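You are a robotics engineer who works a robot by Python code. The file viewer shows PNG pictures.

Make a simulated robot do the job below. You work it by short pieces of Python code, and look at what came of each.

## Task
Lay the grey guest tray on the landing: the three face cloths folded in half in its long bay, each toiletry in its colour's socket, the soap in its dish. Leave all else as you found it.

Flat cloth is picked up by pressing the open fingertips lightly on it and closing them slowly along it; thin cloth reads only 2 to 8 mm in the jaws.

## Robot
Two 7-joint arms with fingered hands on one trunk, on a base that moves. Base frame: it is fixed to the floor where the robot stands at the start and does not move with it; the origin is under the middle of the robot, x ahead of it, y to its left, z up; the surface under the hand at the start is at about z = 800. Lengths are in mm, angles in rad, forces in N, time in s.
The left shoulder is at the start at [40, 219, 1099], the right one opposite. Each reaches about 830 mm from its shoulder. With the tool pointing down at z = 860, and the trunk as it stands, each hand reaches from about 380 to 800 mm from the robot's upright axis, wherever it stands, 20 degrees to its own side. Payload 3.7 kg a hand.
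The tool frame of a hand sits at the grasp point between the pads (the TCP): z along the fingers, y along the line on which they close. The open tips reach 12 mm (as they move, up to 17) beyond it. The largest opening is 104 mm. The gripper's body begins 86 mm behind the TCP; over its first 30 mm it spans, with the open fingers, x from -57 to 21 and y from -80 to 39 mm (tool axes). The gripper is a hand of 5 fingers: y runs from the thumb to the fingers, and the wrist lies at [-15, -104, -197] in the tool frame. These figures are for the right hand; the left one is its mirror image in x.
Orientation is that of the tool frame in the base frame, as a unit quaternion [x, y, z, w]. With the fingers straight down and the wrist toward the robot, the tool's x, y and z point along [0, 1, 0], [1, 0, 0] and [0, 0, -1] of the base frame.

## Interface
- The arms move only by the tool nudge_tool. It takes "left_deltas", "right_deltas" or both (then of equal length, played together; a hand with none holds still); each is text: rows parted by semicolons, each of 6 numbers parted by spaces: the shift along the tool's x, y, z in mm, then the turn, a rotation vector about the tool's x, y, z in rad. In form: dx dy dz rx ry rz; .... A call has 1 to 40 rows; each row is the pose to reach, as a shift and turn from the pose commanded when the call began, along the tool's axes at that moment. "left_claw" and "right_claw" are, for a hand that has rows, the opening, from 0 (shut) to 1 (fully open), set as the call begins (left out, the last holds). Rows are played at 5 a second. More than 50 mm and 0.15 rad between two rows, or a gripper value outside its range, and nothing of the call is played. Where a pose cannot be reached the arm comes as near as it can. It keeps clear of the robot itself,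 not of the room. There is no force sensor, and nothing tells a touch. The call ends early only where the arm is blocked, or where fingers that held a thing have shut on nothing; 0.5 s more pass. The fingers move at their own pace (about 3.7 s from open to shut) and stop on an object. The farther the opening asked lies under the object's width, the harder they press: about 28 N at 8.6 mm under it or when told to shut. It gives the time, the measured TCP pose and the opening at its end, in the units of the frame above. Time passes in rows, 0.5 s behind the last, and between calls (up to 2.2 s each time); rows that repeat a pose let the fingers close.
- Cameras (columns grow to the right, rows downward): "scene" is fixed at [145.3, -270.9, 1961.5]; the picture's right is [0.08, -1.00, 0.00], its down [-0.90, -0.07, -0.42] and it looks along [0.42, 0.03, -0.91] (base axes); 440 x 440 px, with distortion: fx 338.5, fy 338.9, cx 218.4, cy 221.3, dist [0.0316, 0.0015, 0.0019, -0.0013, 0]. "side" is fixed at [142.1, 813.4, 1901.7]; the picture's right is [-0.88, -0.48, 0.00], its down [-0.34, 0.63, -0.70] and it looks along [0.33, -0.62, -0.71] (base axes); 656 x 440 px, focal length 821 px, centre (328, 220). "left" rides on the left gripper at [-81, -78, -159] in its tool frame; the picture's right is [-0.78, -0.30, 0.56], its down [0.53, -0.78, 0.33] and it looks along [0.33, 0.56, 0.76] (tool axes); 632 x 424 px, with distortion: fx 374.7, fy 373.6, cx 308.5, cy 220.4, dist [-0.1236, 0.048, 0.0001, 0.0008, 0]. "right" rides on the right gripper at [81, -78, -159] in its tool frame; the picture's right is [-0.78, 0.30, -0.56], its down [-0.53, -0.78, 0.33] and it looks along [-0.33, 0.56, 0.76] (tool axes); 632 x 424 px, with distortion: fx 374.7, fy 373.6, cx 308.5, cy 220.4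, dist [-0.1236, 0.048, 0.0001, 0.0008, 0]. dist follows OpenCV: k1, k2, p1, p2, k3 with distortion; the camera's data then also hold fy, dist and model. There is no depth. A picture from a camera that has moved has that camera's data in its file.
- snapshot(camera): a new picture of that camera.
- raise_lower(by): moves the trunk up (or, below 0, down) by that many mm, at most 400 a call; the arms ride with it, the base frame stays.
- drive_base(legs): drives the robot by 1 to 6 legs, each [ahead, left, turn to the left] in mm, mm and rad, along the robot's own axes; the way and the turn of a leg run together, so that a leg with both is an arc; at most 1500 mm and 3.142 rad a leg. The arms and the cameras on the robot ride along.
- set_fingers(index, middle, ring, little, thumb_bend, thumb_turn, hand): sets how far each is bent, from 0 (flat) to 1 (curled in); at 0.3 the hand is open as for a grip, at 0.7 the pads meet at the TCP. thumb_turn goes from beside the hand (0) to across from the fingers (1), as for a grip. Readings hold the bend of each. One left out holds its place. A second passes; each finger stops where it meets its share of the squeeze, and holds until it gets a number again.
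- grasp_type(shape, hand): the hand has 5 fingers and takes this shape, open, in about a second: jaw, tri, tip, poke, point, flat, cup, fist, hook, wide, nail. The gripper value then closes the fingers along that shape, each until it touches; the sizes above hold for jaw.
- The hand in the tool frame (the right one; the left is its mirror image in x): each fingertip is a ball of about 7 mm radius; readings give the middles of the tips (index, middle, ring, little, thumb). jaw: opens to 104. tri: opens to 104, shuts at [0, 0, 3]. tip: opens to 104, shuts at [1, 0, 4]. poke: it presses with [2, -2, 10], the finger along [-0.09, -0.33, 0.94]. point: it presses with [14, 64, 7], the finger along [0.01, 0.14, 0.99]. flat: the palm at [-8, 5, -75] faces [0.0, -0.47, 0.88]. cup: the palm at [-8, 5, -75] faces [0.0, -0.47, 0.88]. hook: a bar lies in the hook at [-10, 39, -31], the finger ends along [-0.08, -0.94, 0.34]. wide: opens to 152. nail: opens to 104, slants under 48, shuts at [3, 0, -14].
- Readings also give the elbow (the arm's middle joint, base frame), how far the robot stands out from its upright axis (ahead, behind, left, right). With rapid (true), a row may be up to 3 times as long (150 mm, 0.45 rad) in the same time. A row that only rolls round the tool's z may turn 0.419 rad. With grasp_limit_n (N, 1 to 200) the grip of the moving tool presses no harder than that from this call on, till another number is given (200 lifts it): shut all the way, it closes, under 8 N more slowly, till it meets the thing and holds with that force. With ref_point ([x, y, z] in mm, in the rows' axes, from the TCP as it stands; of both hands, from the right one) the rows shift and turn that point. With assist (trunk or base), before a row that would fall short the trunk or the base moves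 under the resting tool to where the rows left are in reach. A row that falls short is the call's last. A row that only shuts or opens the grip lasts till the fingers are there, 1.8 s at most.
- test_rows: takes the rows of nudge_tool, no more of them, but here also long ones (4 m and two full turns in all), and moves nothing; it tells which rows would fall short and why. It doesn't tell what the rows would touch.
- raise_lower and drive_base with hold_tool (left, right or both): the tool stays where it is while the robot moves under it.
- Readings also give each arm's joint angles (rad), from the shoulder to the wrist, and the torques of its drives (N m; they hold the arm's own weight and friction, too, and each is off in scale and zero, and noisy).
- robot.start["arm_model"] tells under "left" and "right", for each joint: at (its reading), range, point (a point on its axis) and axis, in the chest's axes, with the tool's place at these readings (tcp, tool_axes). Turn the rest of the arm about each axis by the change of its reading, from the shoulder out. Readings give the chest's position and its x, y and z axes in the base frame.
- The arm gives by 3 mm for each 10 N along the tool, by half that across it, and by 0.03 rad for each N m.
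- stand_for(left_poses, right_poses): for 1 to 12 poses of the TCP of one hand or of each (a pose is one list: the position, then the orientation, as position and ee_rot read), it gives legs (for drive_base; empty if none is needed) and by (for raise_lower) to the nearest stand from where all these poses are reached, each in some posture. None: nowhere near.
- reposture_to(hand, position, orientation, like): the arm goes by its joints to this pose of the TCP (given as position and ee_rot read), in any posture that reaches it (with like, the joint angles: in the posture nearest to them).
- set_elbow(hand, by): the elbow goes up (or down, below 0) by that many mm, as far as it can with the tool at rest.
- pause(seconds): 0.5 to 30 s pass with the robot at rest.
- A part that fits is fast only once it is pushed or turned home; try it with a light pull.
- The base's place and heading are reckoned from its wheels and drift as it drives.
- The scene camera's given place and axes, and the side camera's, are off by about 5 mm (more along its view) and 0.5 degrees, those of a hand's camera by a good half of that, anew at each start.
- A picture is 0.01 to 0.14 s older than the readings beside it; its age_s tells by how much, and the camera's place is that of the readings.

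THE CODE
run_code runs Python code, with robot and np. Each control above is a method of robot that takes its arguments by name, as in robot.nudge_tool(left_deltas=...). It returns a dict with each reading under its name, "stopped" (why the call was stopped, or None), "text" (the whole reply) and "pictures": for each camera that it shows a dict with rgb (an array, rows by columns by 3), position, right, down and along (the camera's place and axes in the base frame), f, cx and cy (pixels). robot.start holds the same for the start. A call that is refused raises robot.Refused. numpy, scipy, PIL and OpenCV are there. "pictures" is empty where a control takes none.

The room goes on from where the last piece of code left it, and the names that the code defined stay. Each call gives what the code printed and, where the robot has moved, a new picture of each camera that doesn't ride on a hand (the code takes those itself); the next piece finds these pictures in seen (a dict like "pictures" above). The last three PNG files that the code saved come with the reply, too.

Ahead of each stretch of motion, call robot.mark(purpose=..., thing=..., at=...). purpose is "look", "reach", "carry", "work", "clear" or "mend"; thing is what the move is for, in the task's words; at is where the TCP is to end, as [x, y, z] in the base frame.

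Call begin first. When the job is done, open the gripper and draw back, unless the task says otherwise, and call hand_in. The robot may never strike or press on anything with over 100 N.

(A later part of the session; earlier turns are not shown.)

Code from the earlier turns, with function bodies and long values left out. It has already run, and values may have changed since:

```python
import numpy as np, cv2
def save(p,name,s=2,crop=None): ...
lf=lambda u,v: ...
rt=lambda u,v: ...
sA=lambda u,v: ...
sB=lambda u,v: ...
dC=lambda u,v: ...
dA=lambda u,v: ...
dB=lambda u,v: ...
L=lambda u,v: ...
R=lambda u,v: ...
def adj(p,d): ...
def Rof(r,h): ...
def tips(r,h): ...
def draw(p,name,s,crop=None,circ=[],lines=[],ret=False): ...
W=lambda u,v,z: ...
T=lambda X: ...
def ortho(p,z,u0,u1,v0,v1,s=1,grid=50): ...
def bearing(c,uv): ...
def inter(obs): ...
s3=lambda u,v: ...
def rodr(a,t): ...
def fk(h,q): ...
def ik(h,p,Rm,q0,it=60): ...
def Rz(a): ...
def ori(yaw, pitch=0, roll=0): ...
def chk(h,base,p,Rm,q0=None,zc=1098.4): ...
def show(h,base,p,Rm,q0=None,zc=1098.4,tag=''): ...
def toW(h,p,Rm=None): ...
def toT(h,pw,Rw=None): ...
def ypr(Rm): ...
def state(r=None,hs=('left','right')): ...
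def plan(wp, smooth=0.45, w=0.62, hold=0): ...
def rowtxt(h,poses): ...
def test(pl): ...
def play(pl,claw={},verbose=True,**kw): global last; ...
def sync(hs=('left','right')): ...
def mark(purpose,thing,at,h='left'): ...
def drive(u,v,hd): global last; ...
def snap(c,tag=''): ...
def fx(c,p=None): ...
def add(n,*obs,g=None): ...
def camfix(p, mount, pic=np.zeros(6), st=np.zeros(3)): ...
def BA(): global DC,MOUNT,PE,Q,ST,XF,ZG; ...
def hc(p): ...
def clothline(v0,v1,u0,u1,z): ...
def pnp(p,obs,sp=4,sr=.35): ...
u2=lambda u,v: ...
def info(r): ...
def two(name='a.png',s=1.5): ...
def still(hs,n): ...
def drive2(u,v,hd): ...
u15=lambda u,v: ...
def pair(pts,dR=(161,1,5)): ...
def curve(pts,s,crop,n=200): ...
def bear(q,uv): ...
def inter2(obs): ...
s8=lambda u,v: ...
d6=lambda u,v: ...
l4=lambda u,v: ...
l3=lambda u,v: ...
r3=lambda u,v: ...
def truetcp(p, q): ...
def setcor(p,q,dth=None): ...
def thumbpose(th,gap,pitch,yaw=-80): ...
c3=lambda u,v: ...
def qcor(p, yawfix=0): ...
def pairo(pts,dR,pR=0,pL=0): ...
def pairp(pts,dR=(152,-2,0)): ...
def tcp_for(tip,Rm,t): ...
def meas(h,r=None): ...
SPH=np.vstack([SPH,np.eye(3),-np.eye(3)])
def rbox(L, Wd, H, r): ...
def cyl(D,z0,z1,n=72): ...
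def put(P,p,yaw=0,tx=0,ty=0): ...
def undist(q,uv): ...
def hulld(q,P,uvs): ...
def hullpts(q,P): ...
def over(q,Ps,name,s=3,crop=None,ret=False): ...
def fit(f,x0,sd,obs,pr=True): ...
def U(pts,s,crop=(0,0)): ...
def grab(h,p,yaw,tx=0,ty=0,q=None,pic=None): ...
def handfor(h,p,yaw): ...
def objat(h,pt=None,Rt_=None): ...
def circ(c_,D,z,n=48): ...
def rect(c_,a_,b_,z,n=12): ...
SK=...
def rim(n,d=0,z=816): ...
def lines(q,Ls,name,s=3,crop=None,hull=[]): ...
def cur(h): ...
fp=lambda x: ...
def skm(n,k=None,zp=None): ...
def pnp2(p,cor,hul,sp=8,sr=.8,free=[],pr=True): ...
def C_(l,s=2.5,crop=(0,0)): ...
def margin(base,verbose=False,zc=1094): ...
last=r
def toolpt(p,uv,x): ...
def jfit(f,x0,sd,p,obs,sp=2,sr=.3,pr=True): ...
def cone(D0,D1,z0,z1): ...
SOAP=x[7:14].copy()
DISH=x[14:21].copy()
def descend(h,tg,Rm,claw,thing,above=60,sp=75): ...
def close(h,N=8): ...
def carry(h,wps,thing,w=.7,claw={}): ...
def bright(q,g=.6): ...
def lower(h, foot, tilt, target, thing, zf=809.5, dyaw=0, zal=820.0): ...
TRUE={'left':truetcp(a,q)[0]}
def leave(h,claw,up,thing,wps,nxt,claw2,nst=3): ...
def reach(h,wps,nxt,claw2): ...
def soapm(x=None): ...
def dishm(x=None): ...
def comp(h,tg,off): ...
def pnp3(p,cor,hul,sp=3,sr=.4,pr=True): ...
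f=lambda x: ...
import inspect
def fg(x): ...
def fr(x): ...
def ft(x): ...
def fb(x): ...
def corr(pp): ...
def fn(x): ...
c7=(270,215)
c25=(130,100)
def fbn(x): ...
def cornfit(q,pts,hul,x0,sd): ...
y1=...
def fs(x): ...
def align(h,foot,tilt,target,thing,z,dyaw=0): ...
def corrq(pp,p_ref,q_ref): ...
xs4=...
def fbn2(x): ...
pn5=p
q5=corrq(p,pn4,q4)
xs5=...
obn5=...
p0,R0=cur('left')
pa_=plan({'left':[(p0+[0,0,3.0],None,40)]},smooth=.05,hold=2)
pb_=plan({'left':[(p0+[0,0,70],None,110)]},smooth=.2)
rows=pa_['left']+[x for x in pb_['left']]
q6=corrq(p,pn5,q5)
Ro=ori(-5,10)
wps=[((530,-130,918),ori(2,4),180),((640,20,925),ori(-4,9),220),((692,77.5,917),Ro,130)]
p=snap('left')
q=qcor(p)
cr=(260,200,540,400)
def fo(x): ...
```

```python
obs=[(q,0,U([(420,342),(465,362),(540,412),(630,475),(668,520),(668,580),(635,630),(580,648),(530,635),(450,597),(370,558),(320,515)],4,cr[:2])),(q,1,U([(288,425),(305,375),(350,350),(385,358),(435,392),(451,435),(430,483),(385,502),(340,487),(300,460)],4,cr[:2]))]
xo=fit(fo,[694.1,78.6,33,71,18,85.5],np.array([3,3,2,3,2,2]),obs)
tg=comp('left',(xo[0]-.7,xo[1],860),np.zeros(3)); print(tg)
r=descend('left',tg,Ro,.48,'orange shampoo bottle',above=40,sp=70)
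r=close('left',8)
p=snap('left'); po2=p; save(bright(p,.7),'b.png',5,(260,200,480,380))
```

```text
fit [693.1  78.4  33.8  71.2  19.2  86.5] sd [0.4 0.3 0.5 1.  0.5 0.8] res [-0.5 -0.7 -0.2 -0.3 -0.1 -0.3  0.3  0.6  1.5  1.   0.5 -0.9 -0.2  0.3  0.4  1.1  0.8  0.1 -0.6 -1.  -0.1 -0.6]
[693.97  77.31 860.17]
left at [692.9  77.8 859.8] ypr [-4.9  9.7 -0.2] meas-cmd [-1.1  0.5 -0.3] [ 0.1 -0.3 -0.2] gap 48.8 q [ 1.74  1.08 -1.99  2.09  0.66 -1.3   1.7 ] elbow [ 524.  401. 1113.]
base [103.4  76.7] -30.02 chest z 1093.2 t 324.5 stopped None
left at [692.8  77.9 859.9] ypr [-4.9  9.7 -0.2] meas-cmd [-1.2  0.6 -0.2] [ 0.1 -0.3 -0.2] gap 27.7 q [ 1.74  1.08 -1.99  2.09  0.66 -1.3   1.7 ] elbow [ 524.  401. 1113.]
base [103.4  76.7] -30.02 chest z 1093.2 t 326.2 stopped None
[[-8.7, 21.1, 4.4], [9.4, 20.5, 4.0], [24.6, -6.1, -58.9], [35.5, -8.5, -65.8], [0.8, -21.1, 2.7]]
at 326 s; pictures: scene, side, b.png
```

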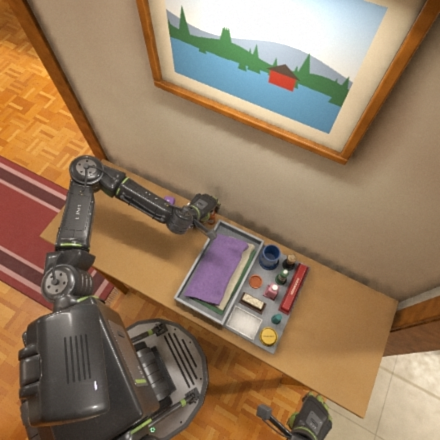

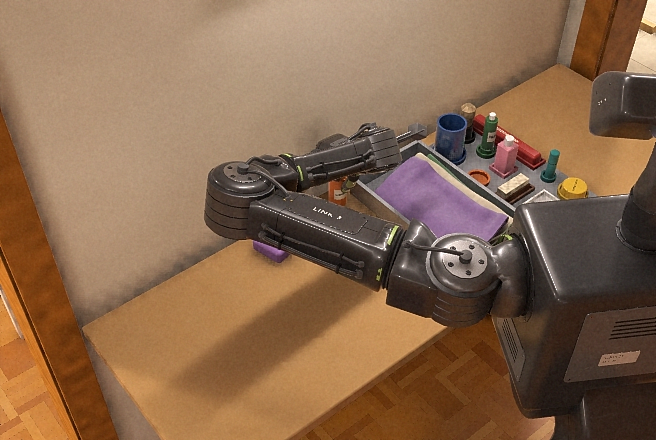

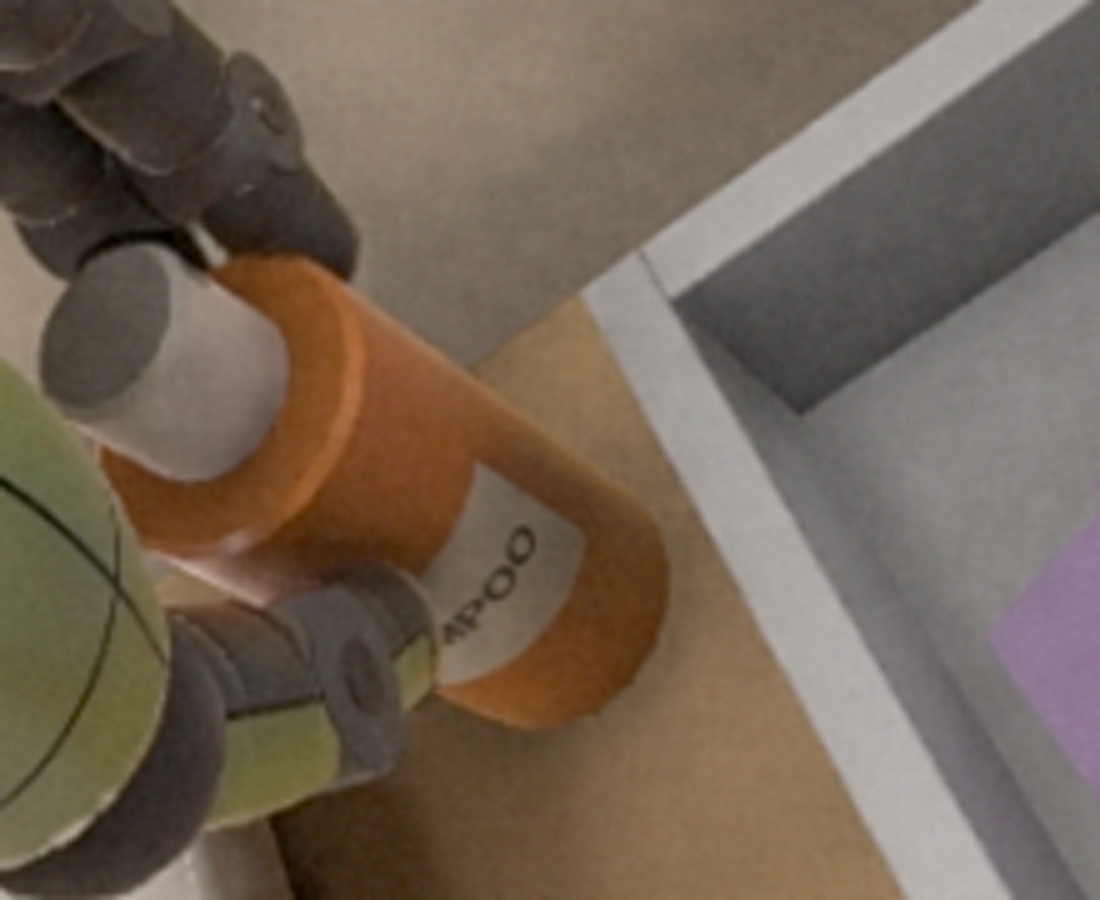

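```python
ox,oy=SK['orange'][:2]
wps=[((692,78,925),Ro,110),((660,40,940),Ro,160),((575,-140,940),Ro,200),((ox+2,oy-1,925),Ro,130),((ox+2,oy-1,883),Ro,70)]
r=carry('left',wps,'orange shampoo bottle')
p=snap('left'); po3=p; save(bright(p,.6),'l.png',2.5,(130,100,632,424)); save(bright(p,.55),'b.png',7,(260,230,430,370)); save(bright(snap('side'),.55),'c.png',14,(455,130,515,195))
```

```text
left at [ 562.5 -167.8  883.7] ypr [-5.3  9.8 -0.1] meas-cmd [-1.9  1.6  0.7] [-0.3 -0.2 -0.1] gap 26.3 q [ 1.72  0.22 -1.86  1.76  0.92 -1.65  2.04] elbow [ 540.  136. 1135.]
base [103.4  76.7] -30.02 chest z 1094.1 t 330.7 stopped None
at 331 s; pictures: scene, side, l.png, b.png, c.png
```

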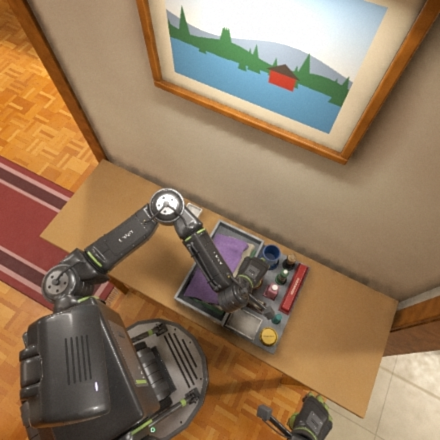

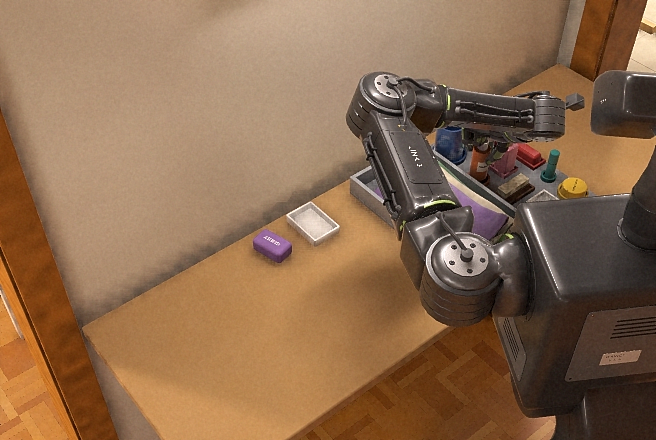

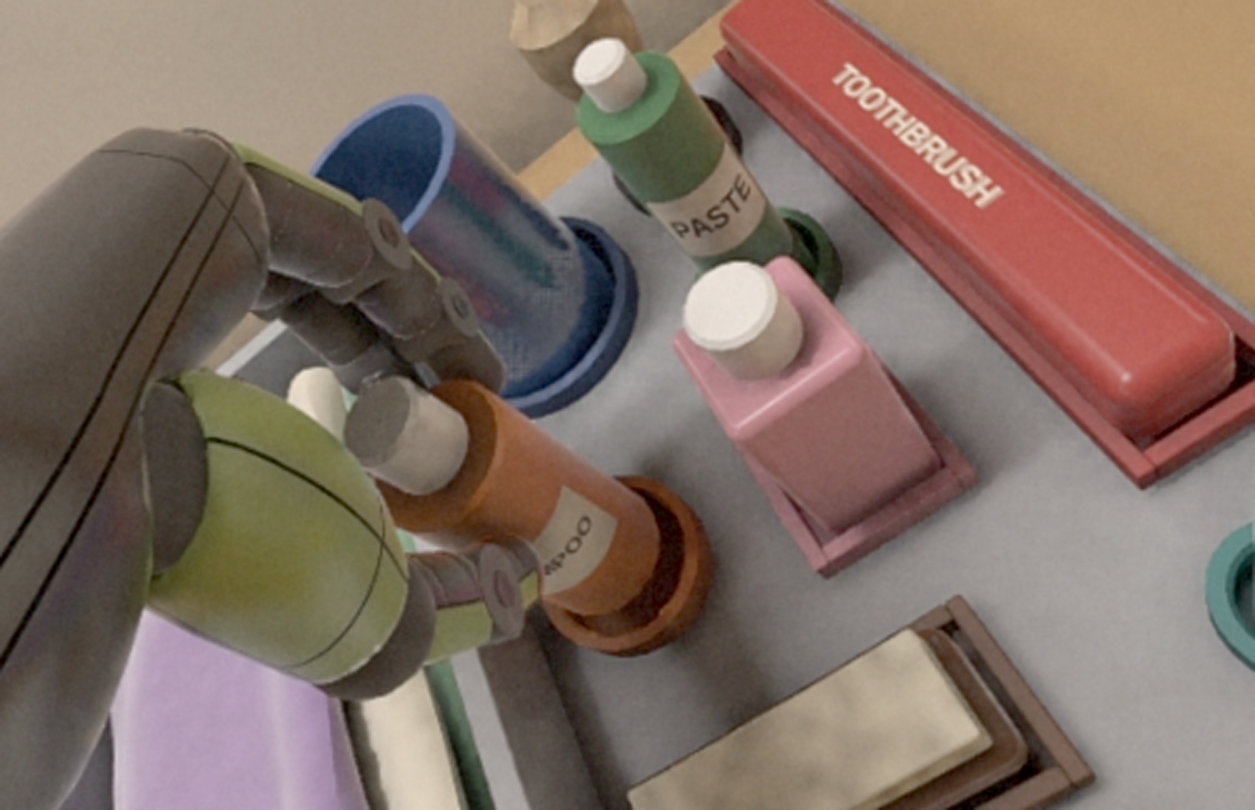

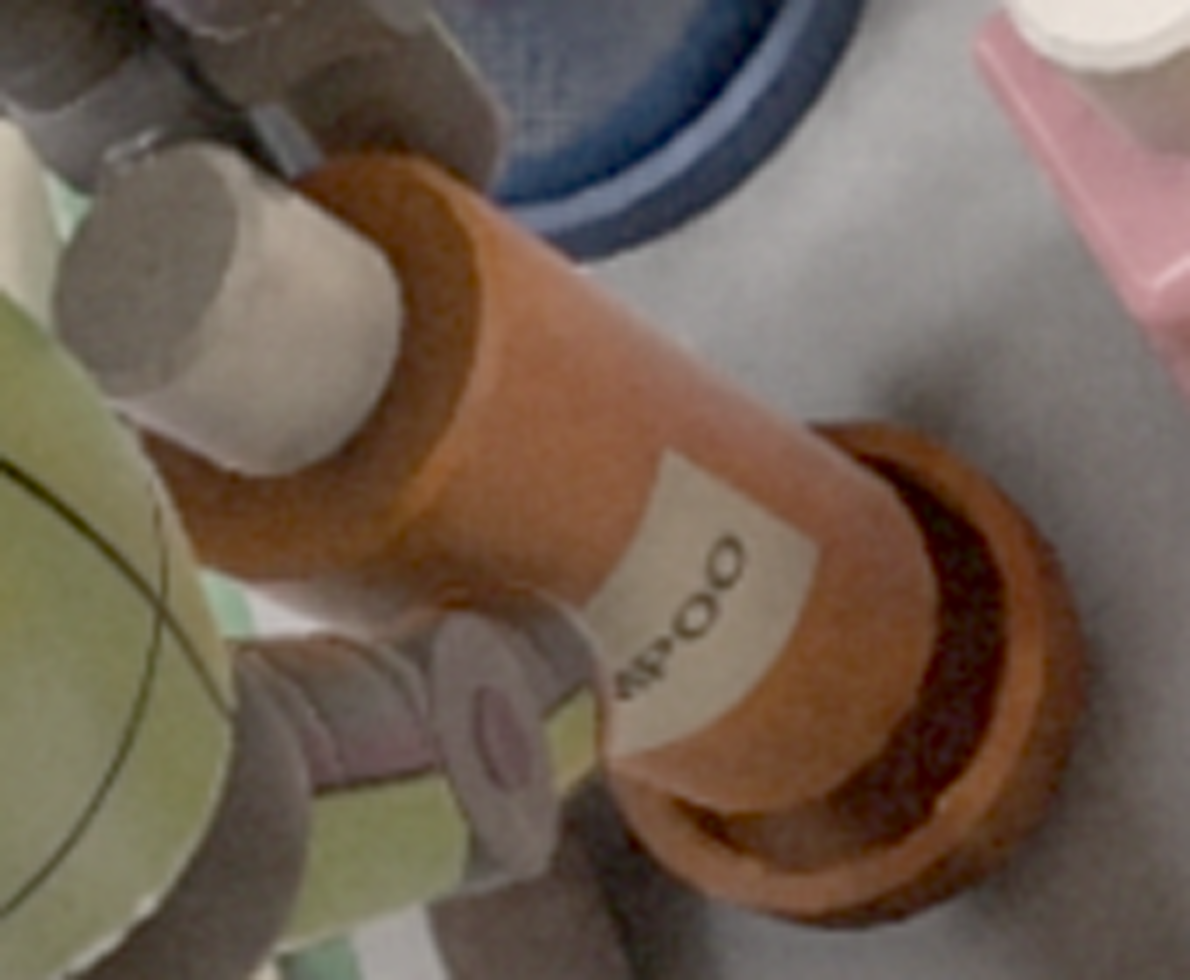

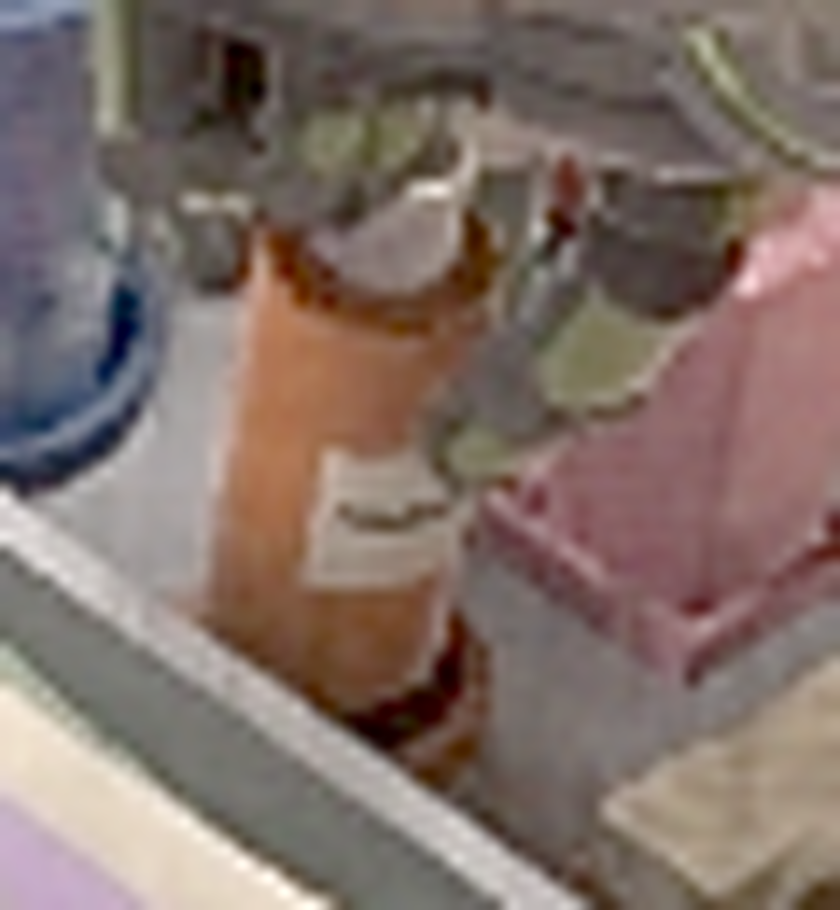

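```python
c7=(260,230)
cor=C_([('sbFR',(957,594)),('sbNR',(1088,774)),('spNL',(818,566)),('spNR',(968,470)),('srNL',(1138,481))],2.5,c25)
q2=pnp3(po3,cor,{'orange':U([(612,790),(660,865),(750,912),(850,927),(960,895),(1050,800),(1088,680),(1060,565),(985,470),(890,425)],7,c7)})
xs=fit(fr,SK['orange'],np.array([3,3,1]),[(q2,0,U([(880,457),(960,515),(1000,590),(1003,680),(965,775),(900,845),(820,874),(740,855),(680,810)],7,c7)),(q2,1,U([(612,790),(660,865),(750,912),(830,915),(930,870),(1010,775),(1045,660),(1020,540),(950,455),(870,423)],7,c7))])
def fb(x): return [put(cyl(33.6,0,71),x[:3],0,x[3],x[4]),put(cyl(19,71,86.3),x[:3],0,x[3],x[4])]
q1=qcor(po2)
x1=fit(fb,[693,78.4,799,0,0],np.array([4,4,.1,4,4]),[(q1,0,U([(240,256),(300,256),(400,320),(500,392),(620,485),(660,530),(668,590),(635,675),(580,718),(530,729),(470,710),(160,560),(260,607)],5,(260,200))),(q1,1,U([(40,355),(75,280),(135,243),(180,255),(265,315),(290,370),(260,450),(195,481),(130,458),(60,410)],5,(260,200)))])
pa,Ra=truetcp(po2,q1); pb,Rb=truetcp(po3,q2); pred=pb+Rb@Ra.T@(x1[:3]-pa); print('predicted foot',pred.round(1))
obs=[(q2,0,U([(320,168),(380,152),(440,172),(580,268),(720,365),(870,470),(922,540),(937,610),(905,710),(835,785),(760,814),(690,798),(620,765),(260,592),(350,635)],7,c7)),(q2,1,U([(53,300),(100,195),(190,143),(250,160),(370,240),(402,315),(365,420),(280,474),(200,452),(100,385)],7,c7))]
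xb=fit(fb,[*pred,0,0],np.array([4,4,.7,4,4]),obs)
lines(bright(q2,.55),fr(xs),'a.png',7,(260,230,430,370),fb(xb))
qs=fx('side'); lines(bright(qs,.55),fr(xs)+[rim('pink')],'c.png',14,(455,130,515,195),fb(xb))
```

```text
true [ 562.3 -168.3  882. ] true-meas [-0.2 -0.4 -1.8] [-1.   0.   0.2] res [ 0.8 -0.4  1.7  0.8 -2.8  2.7  0.7  1.4 -1.1  0.3  1.2  1.7  1.2  0.5  1.   1.   1.1 -0.4  0.2 -0.5]
fit [ 561.8 -168.    46.5] sd [0.2 0.2 0.3] res [ 1.3  0.2  0.3  0.2  0.1  0.6  0.5 -0.8 -1.   0.3  0.4  0.1  0.  -0.2 -0.5 -0.1 -0.7 -0.5 -0.1]
fit [694.5  78.4 799.    0.7   0.6] sd [0.3 0.3 0.1 0.3 0.3] res [-2.1 -0.4  0.9  1.1  0.3  0.5 -0.2 -0.3 -0.3  0.2  0.6  1.2  0.7  0.8  0.8  0.7  0.5  0.1  0.1  0.6 -0.1  0.6 -0.6]
predicted foot [ 564.2 -167.5  821.1]
fit [ 564.3 -167.4  821.3    0.7    0.2] sd [0.4 0.3 0.6 0.2 0.3] res [-3.4 -1.5 -0.3  0.1  0.4  0.6 -0.   0.2 -0.5 -0.3  0.5  0.1  0.1 -0.  -0.1  0.7  0.6  0.2  0.4  0.3  0.1  0.3  0.2  0.5 -1.2]
at 331 s; pictures: a.png, c.png
```

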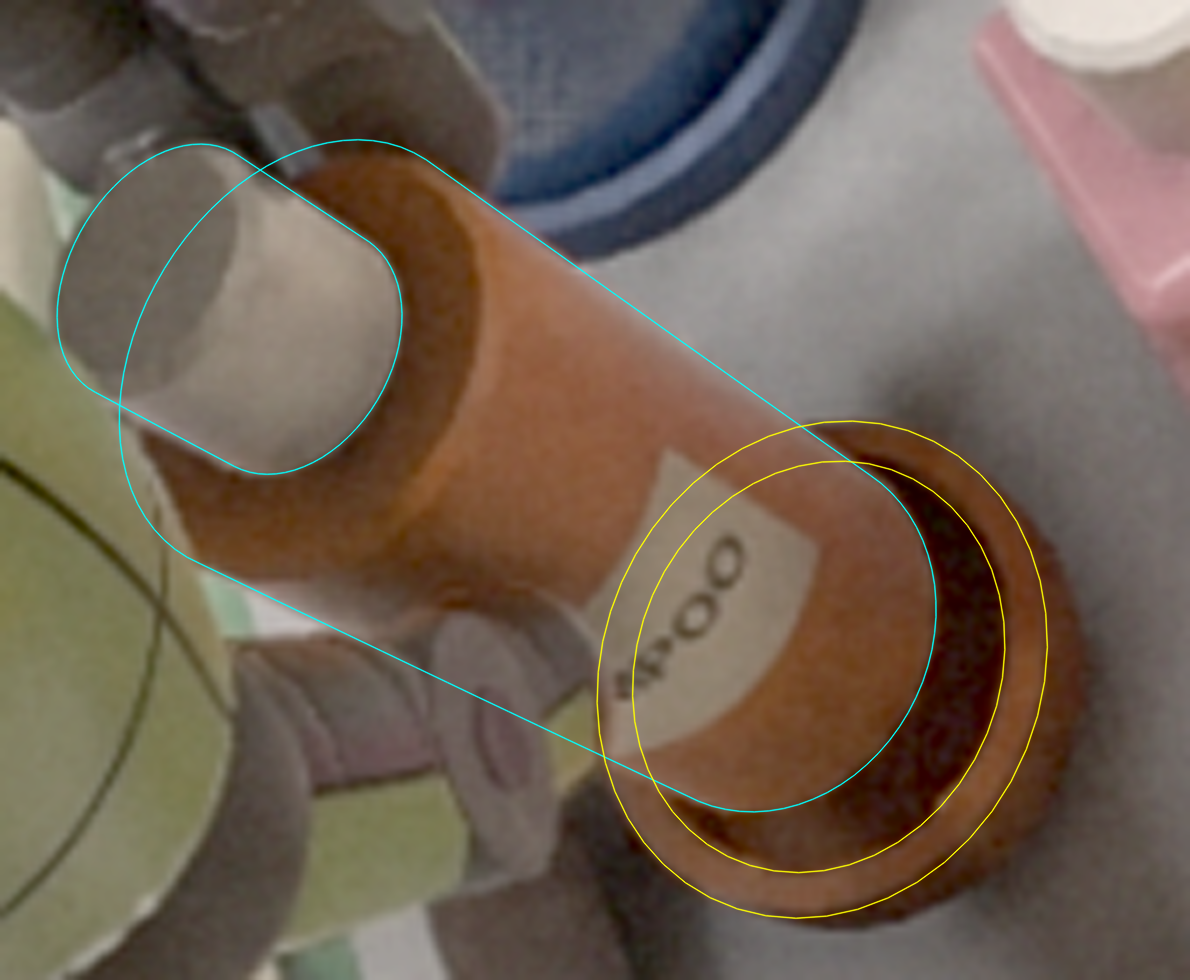

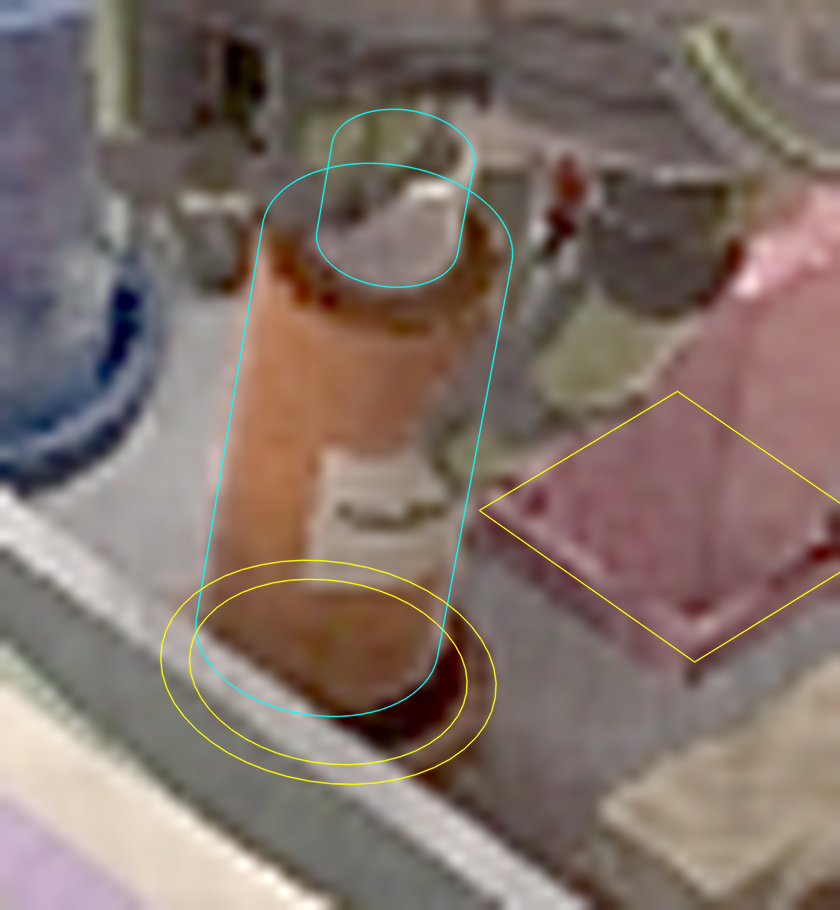

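```python
TRUE['left']=TRUE['left']+[-.6,-.4,1.2]
r=lower('left',np.array([563.7,-167.8,822.5]),(.6,0),xs,'orange shampoo bottle',zf=808.8,zal=820.5)
p=snap('left'); po4=p; save(bright(p,.55),'b.png',7,(260,230,430,370)); save(bright(snap('side'),.55),'c.png',14,(455,130,515,195))
```

```text
left at [ 561.4 -167.5  870.2] ypr [-5.3 10.  -0.5] meas-cmd [-1.1  1.5  0.9] [-0.5 -0.1  0.1] gap 26.3 q [ 1.69  0.22 -1.87  1.76  0.89 -1.64  2.06] elbow [ 541.  135. 1127.]
base [103.4  76.7] -30.02 chest z 1094.1 t 332.0 stopped None
foot z about 809.0
at 332 s; pictures: scene, side, b.png, c.png
```

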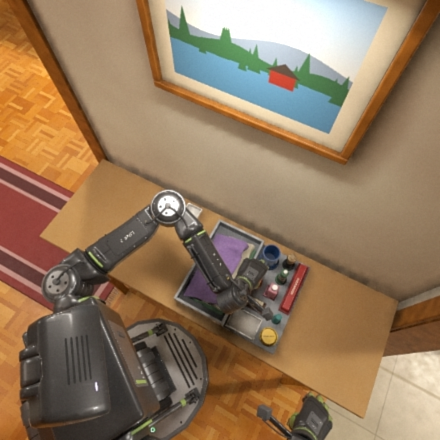

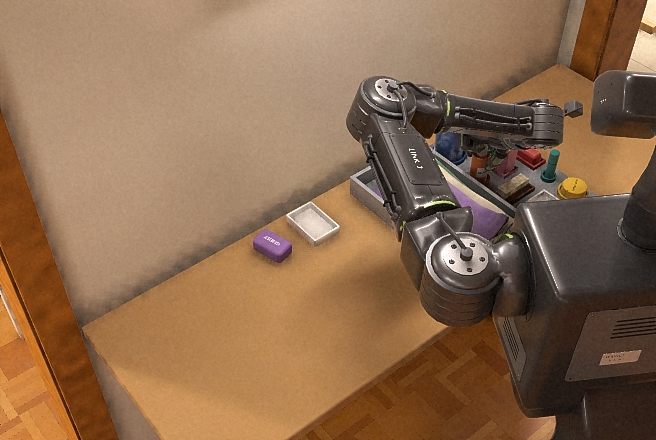

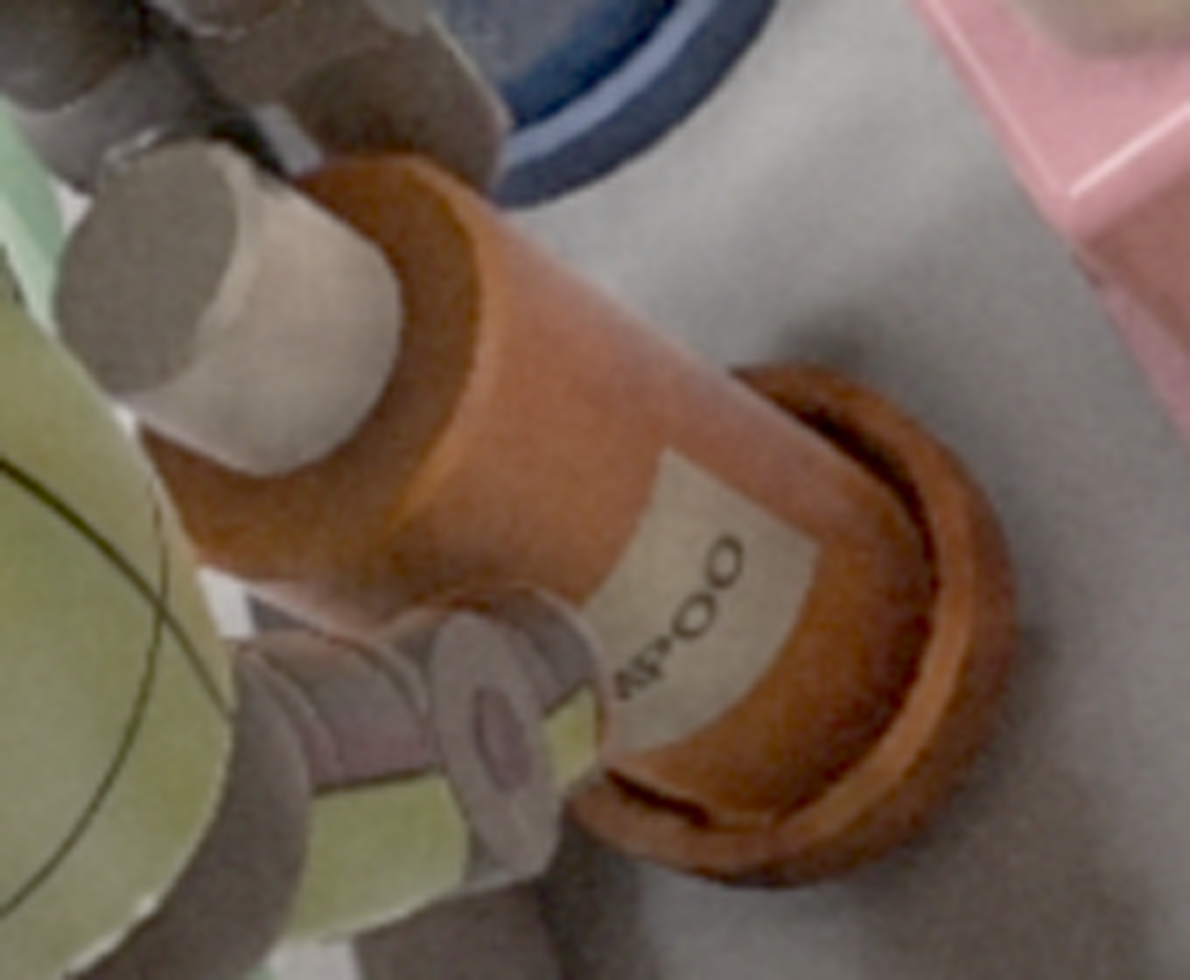

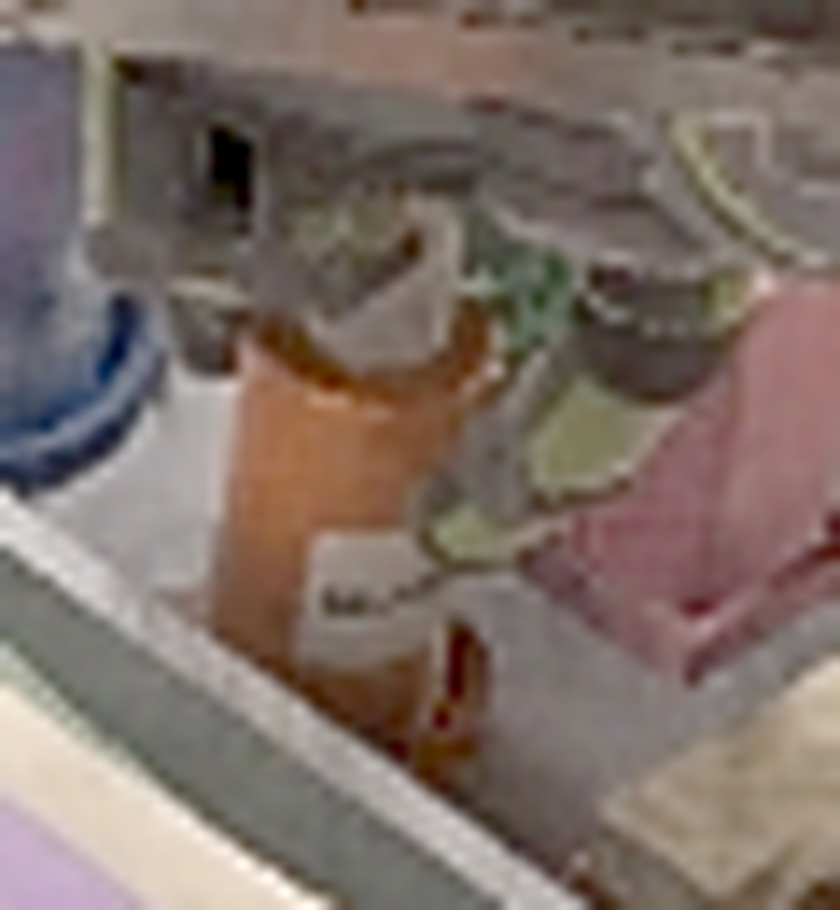

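```python
print(DISH,SOAP); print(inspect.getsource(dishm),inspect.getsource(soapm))
Rd=ori(-89.1,0)
wps=[((590,-60,930),ori(-30,6),200),((645,90,905),ori(-75,1),200),((668,155.5,856),Rd,130)]
r=leave('left',.47,55,'orange shampoo bottle',wps,'white soap dish',.76)
p=snap('left'); pd_=p; q=qcor(p); cr=(200,170,560,424)
over(bright(q,.8),[put(rbox(87.6,59.2,18,.5),(672.7,156.5,799),.9)],'a.png',3.5,cr); save(bright(q,.8),'b.png',3.5,cr)
```

```text
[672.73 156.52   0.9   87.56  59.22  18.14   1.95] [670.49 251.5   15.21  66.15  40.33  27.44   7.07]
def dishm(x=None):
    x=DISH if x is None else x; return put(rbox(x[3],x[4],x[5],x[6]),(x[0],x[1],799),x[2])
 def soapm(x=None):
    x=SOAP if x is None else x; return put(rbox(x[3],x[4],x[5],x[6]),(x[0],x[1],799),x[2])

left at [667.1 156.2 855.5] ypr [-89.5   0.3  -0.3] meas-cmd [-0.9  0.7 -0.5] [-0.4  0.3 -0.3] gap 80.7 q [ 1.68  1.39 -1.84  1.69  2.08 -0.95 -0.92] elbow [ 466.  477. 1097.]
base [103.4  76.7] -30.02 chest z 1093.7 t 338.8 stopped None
at 339 s; pictures: scene, side, a.png, b.png
```

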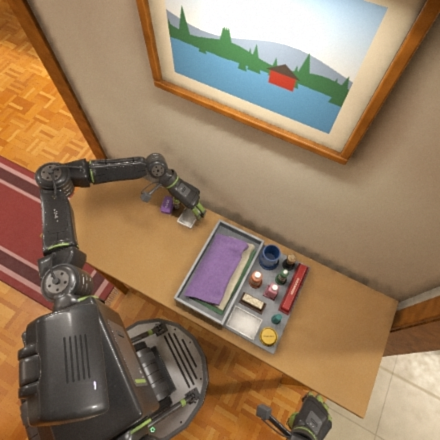

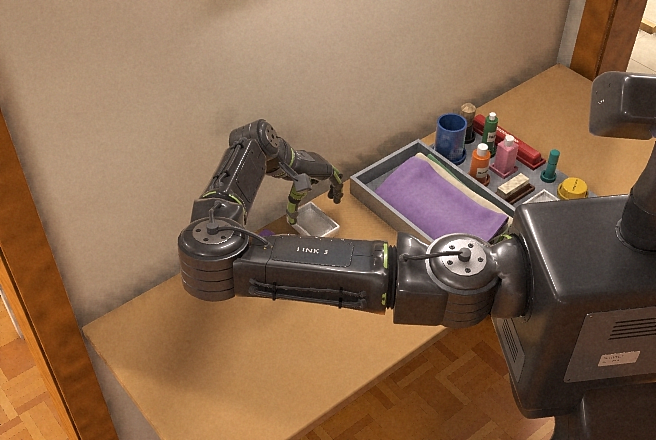

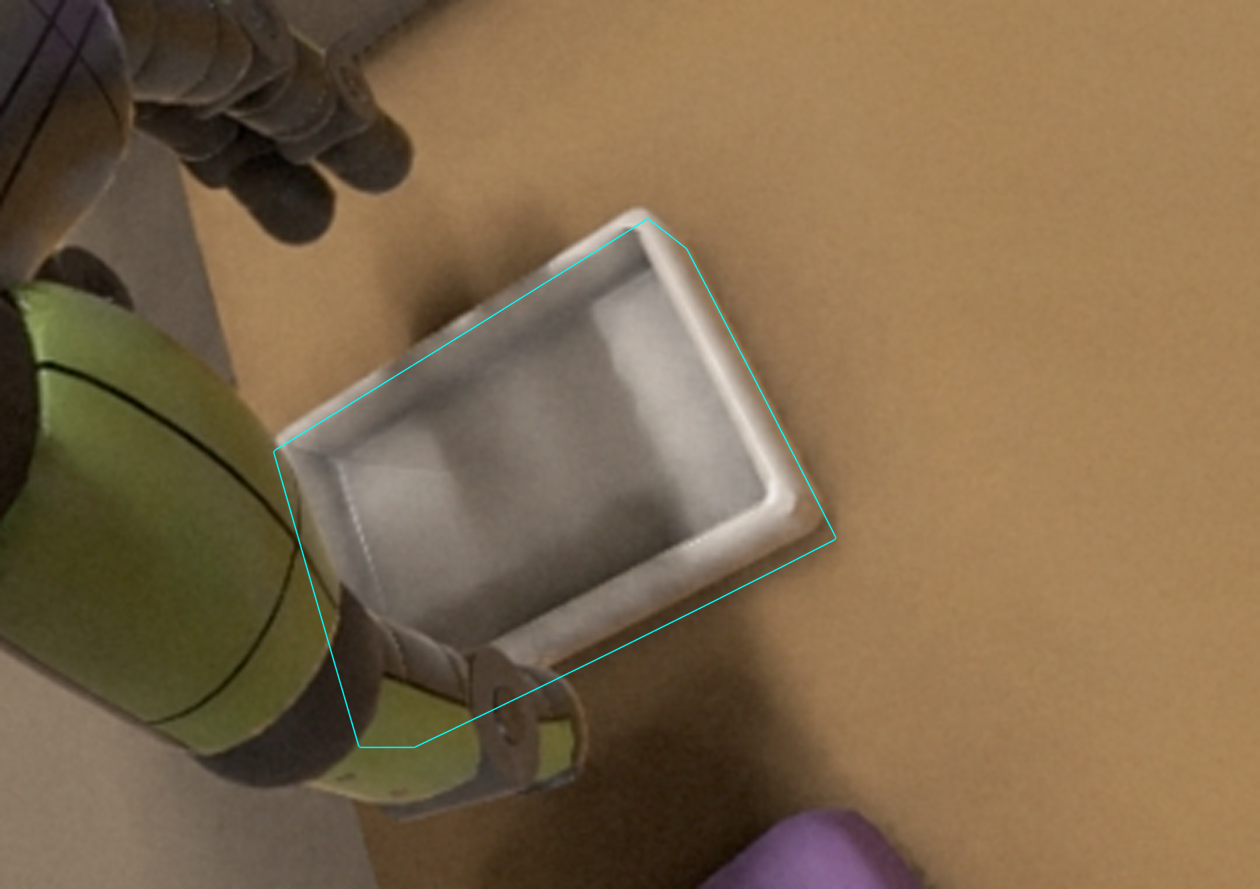

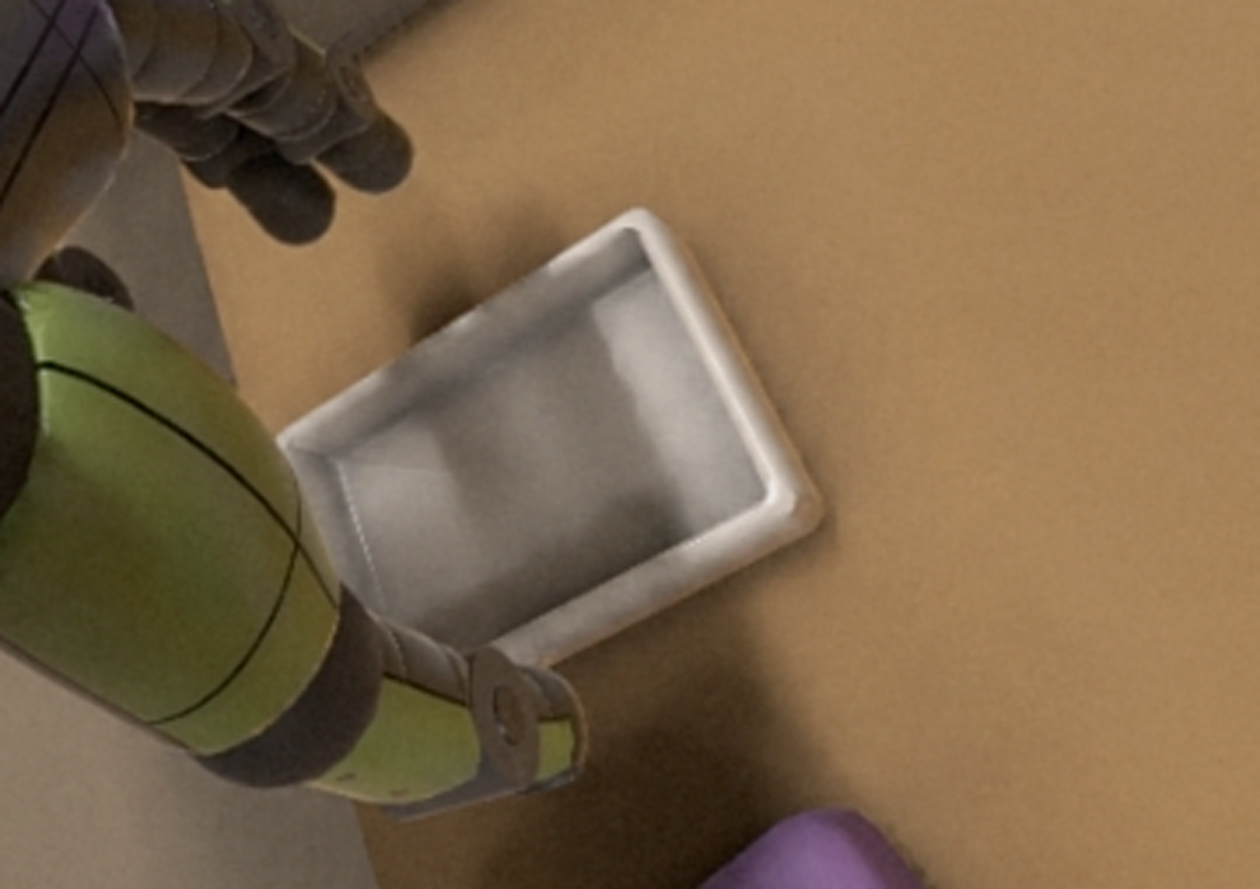

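```python
def fd(x): return [put(rbox(x[3],x[4],x[5],2.2),(x[0],x[1],799),x[2])]
od=U([(278,438),(400,355),(520,278),(630,210),(652,212),(685,246),(750,370),(820,500),(818,527),(700,590),(560,662)],3.5,cr[:2])
xd=fit(fd,DISH[:6],np.array([4,4,2,1.5,1.5,1]),[(q,0,od)])
xdj,qj,off=jfit(fd,DISH[:6],np.array([1,1,1,1,1,.7]),pd_,[(None,0,od)])
over(bright(q,.8),fd(xd),'a.png',3.5,cr)
print(last['left_fingertips'])
qs=fx('side'); pm,Rm=meas('left')
tips=[pm+Rm@np.array(t) for t in last['left_fingertips']]
over(bright(qs,.6),[SPH*7+t for t in (tips[0],tips[1],tips[4])]+fd(xd),'c.png',12,(275,175,355,250))
```

```text
fit [671.9 153.6   1.4  86.9  60.8  18.2] sd [0.4 0.3 0.3 0.8 0.6 0.9] res [-0.1  0.2  0.3 -0.3  0.1  0.  -0.3  0.1 -0.2  0.1  0.2]
fit [672.6 156.1   1.4  87.   60.5  18.2] 
true-meas [ 0.8  2.2 -0.6] [ 0.  -0.1  0.1] res [-0.3  0.3  0.4 -0.2  0.1 -0.  -0.3  0.1 -0.2  0.1  0.2]
[[-9.1, 46.4, 4.1], [9.0, 46.0, 4.0], [25.4, -7.7, -54.5], [36.1, -8.7, -61.6], [-0.4, -47.5, 3.0]]
at 339 s; pictures: a.png, c.png
```

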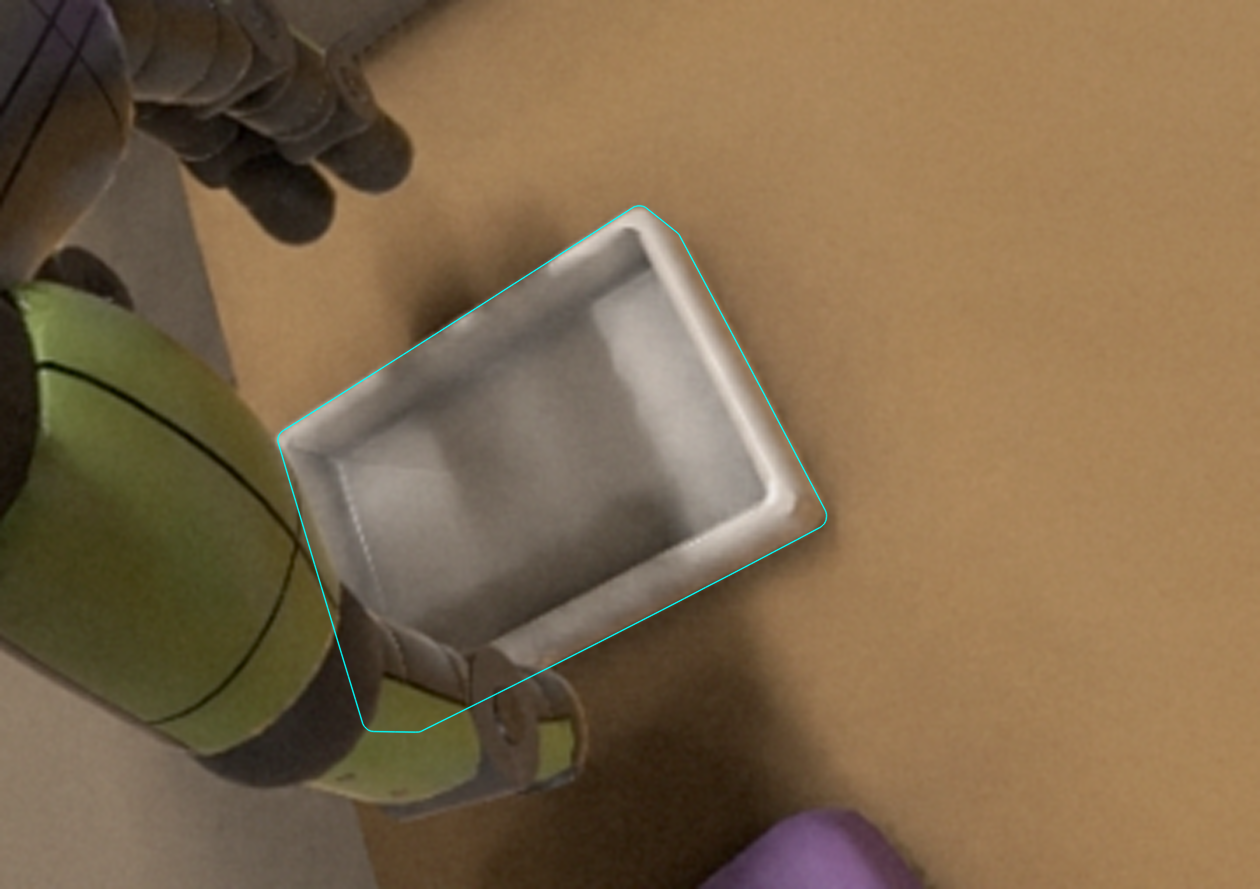

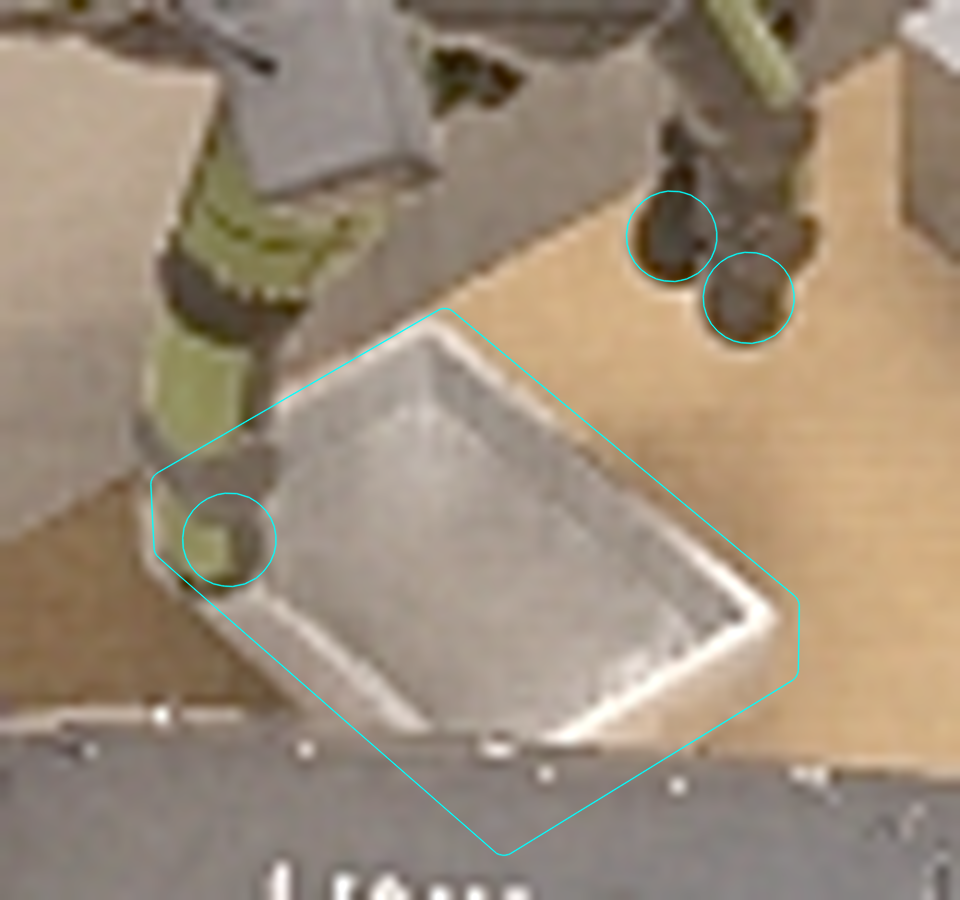

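```python
Rd=ori(-88.3,0)
tg=comp('left',(xdj[0]-5,xdj[1],817.6),off); print(tg)
r=descend('left',tg,Rd,.76,'white soap dish',above=22,sp=60)
r=close('left',8)
p=snap('left'); pd2=p; save(bright(p,.8),'b.png',3.5,(170,140,530,400)); save(bright(snap('side'),.6),'c.png',12,(275,175,355,250))
```

```text
[667.69 153.23 818.68]
left at [666.8 154.1 818. ] ypr [-88.3   0.2  -0.4] meas-cmd [-0.9  0.8 -0.7] [-0.   0.2 -0.4] gap 80.7 q [ 1.66  1.36 -1.94  1.68  2.11 -0.84 -0.96] elbow [ 472.  471. 1094.]
base [103.4  76.7] -30.02 chest z 1093.2 t 340.1 stopped None
left at [666.7 154.  818.1] ypr [-88.3   0.2  -0.3] meas-cmd [-1.   0.8 -0.6] [-0.   0.2 -0.3] gap 54.5 q [ 1.66  1.36 -1.94  1.68  2.11 -0.84 -0.96] elbow [ 472.  472. 1094.]
base [103.4  76.7] -30.02 chest z 1093.2 t 342.2 stopped None
[[-7.7, 32.0, 3.8], [9.4, 31.4, 3.8], [24.3, -8.0, -59.4], [35.7, -8.4, -65.7], [0.6, -37.9, 2.6]]
at 342 s; pictures: scene, side, b.png, c.png
```

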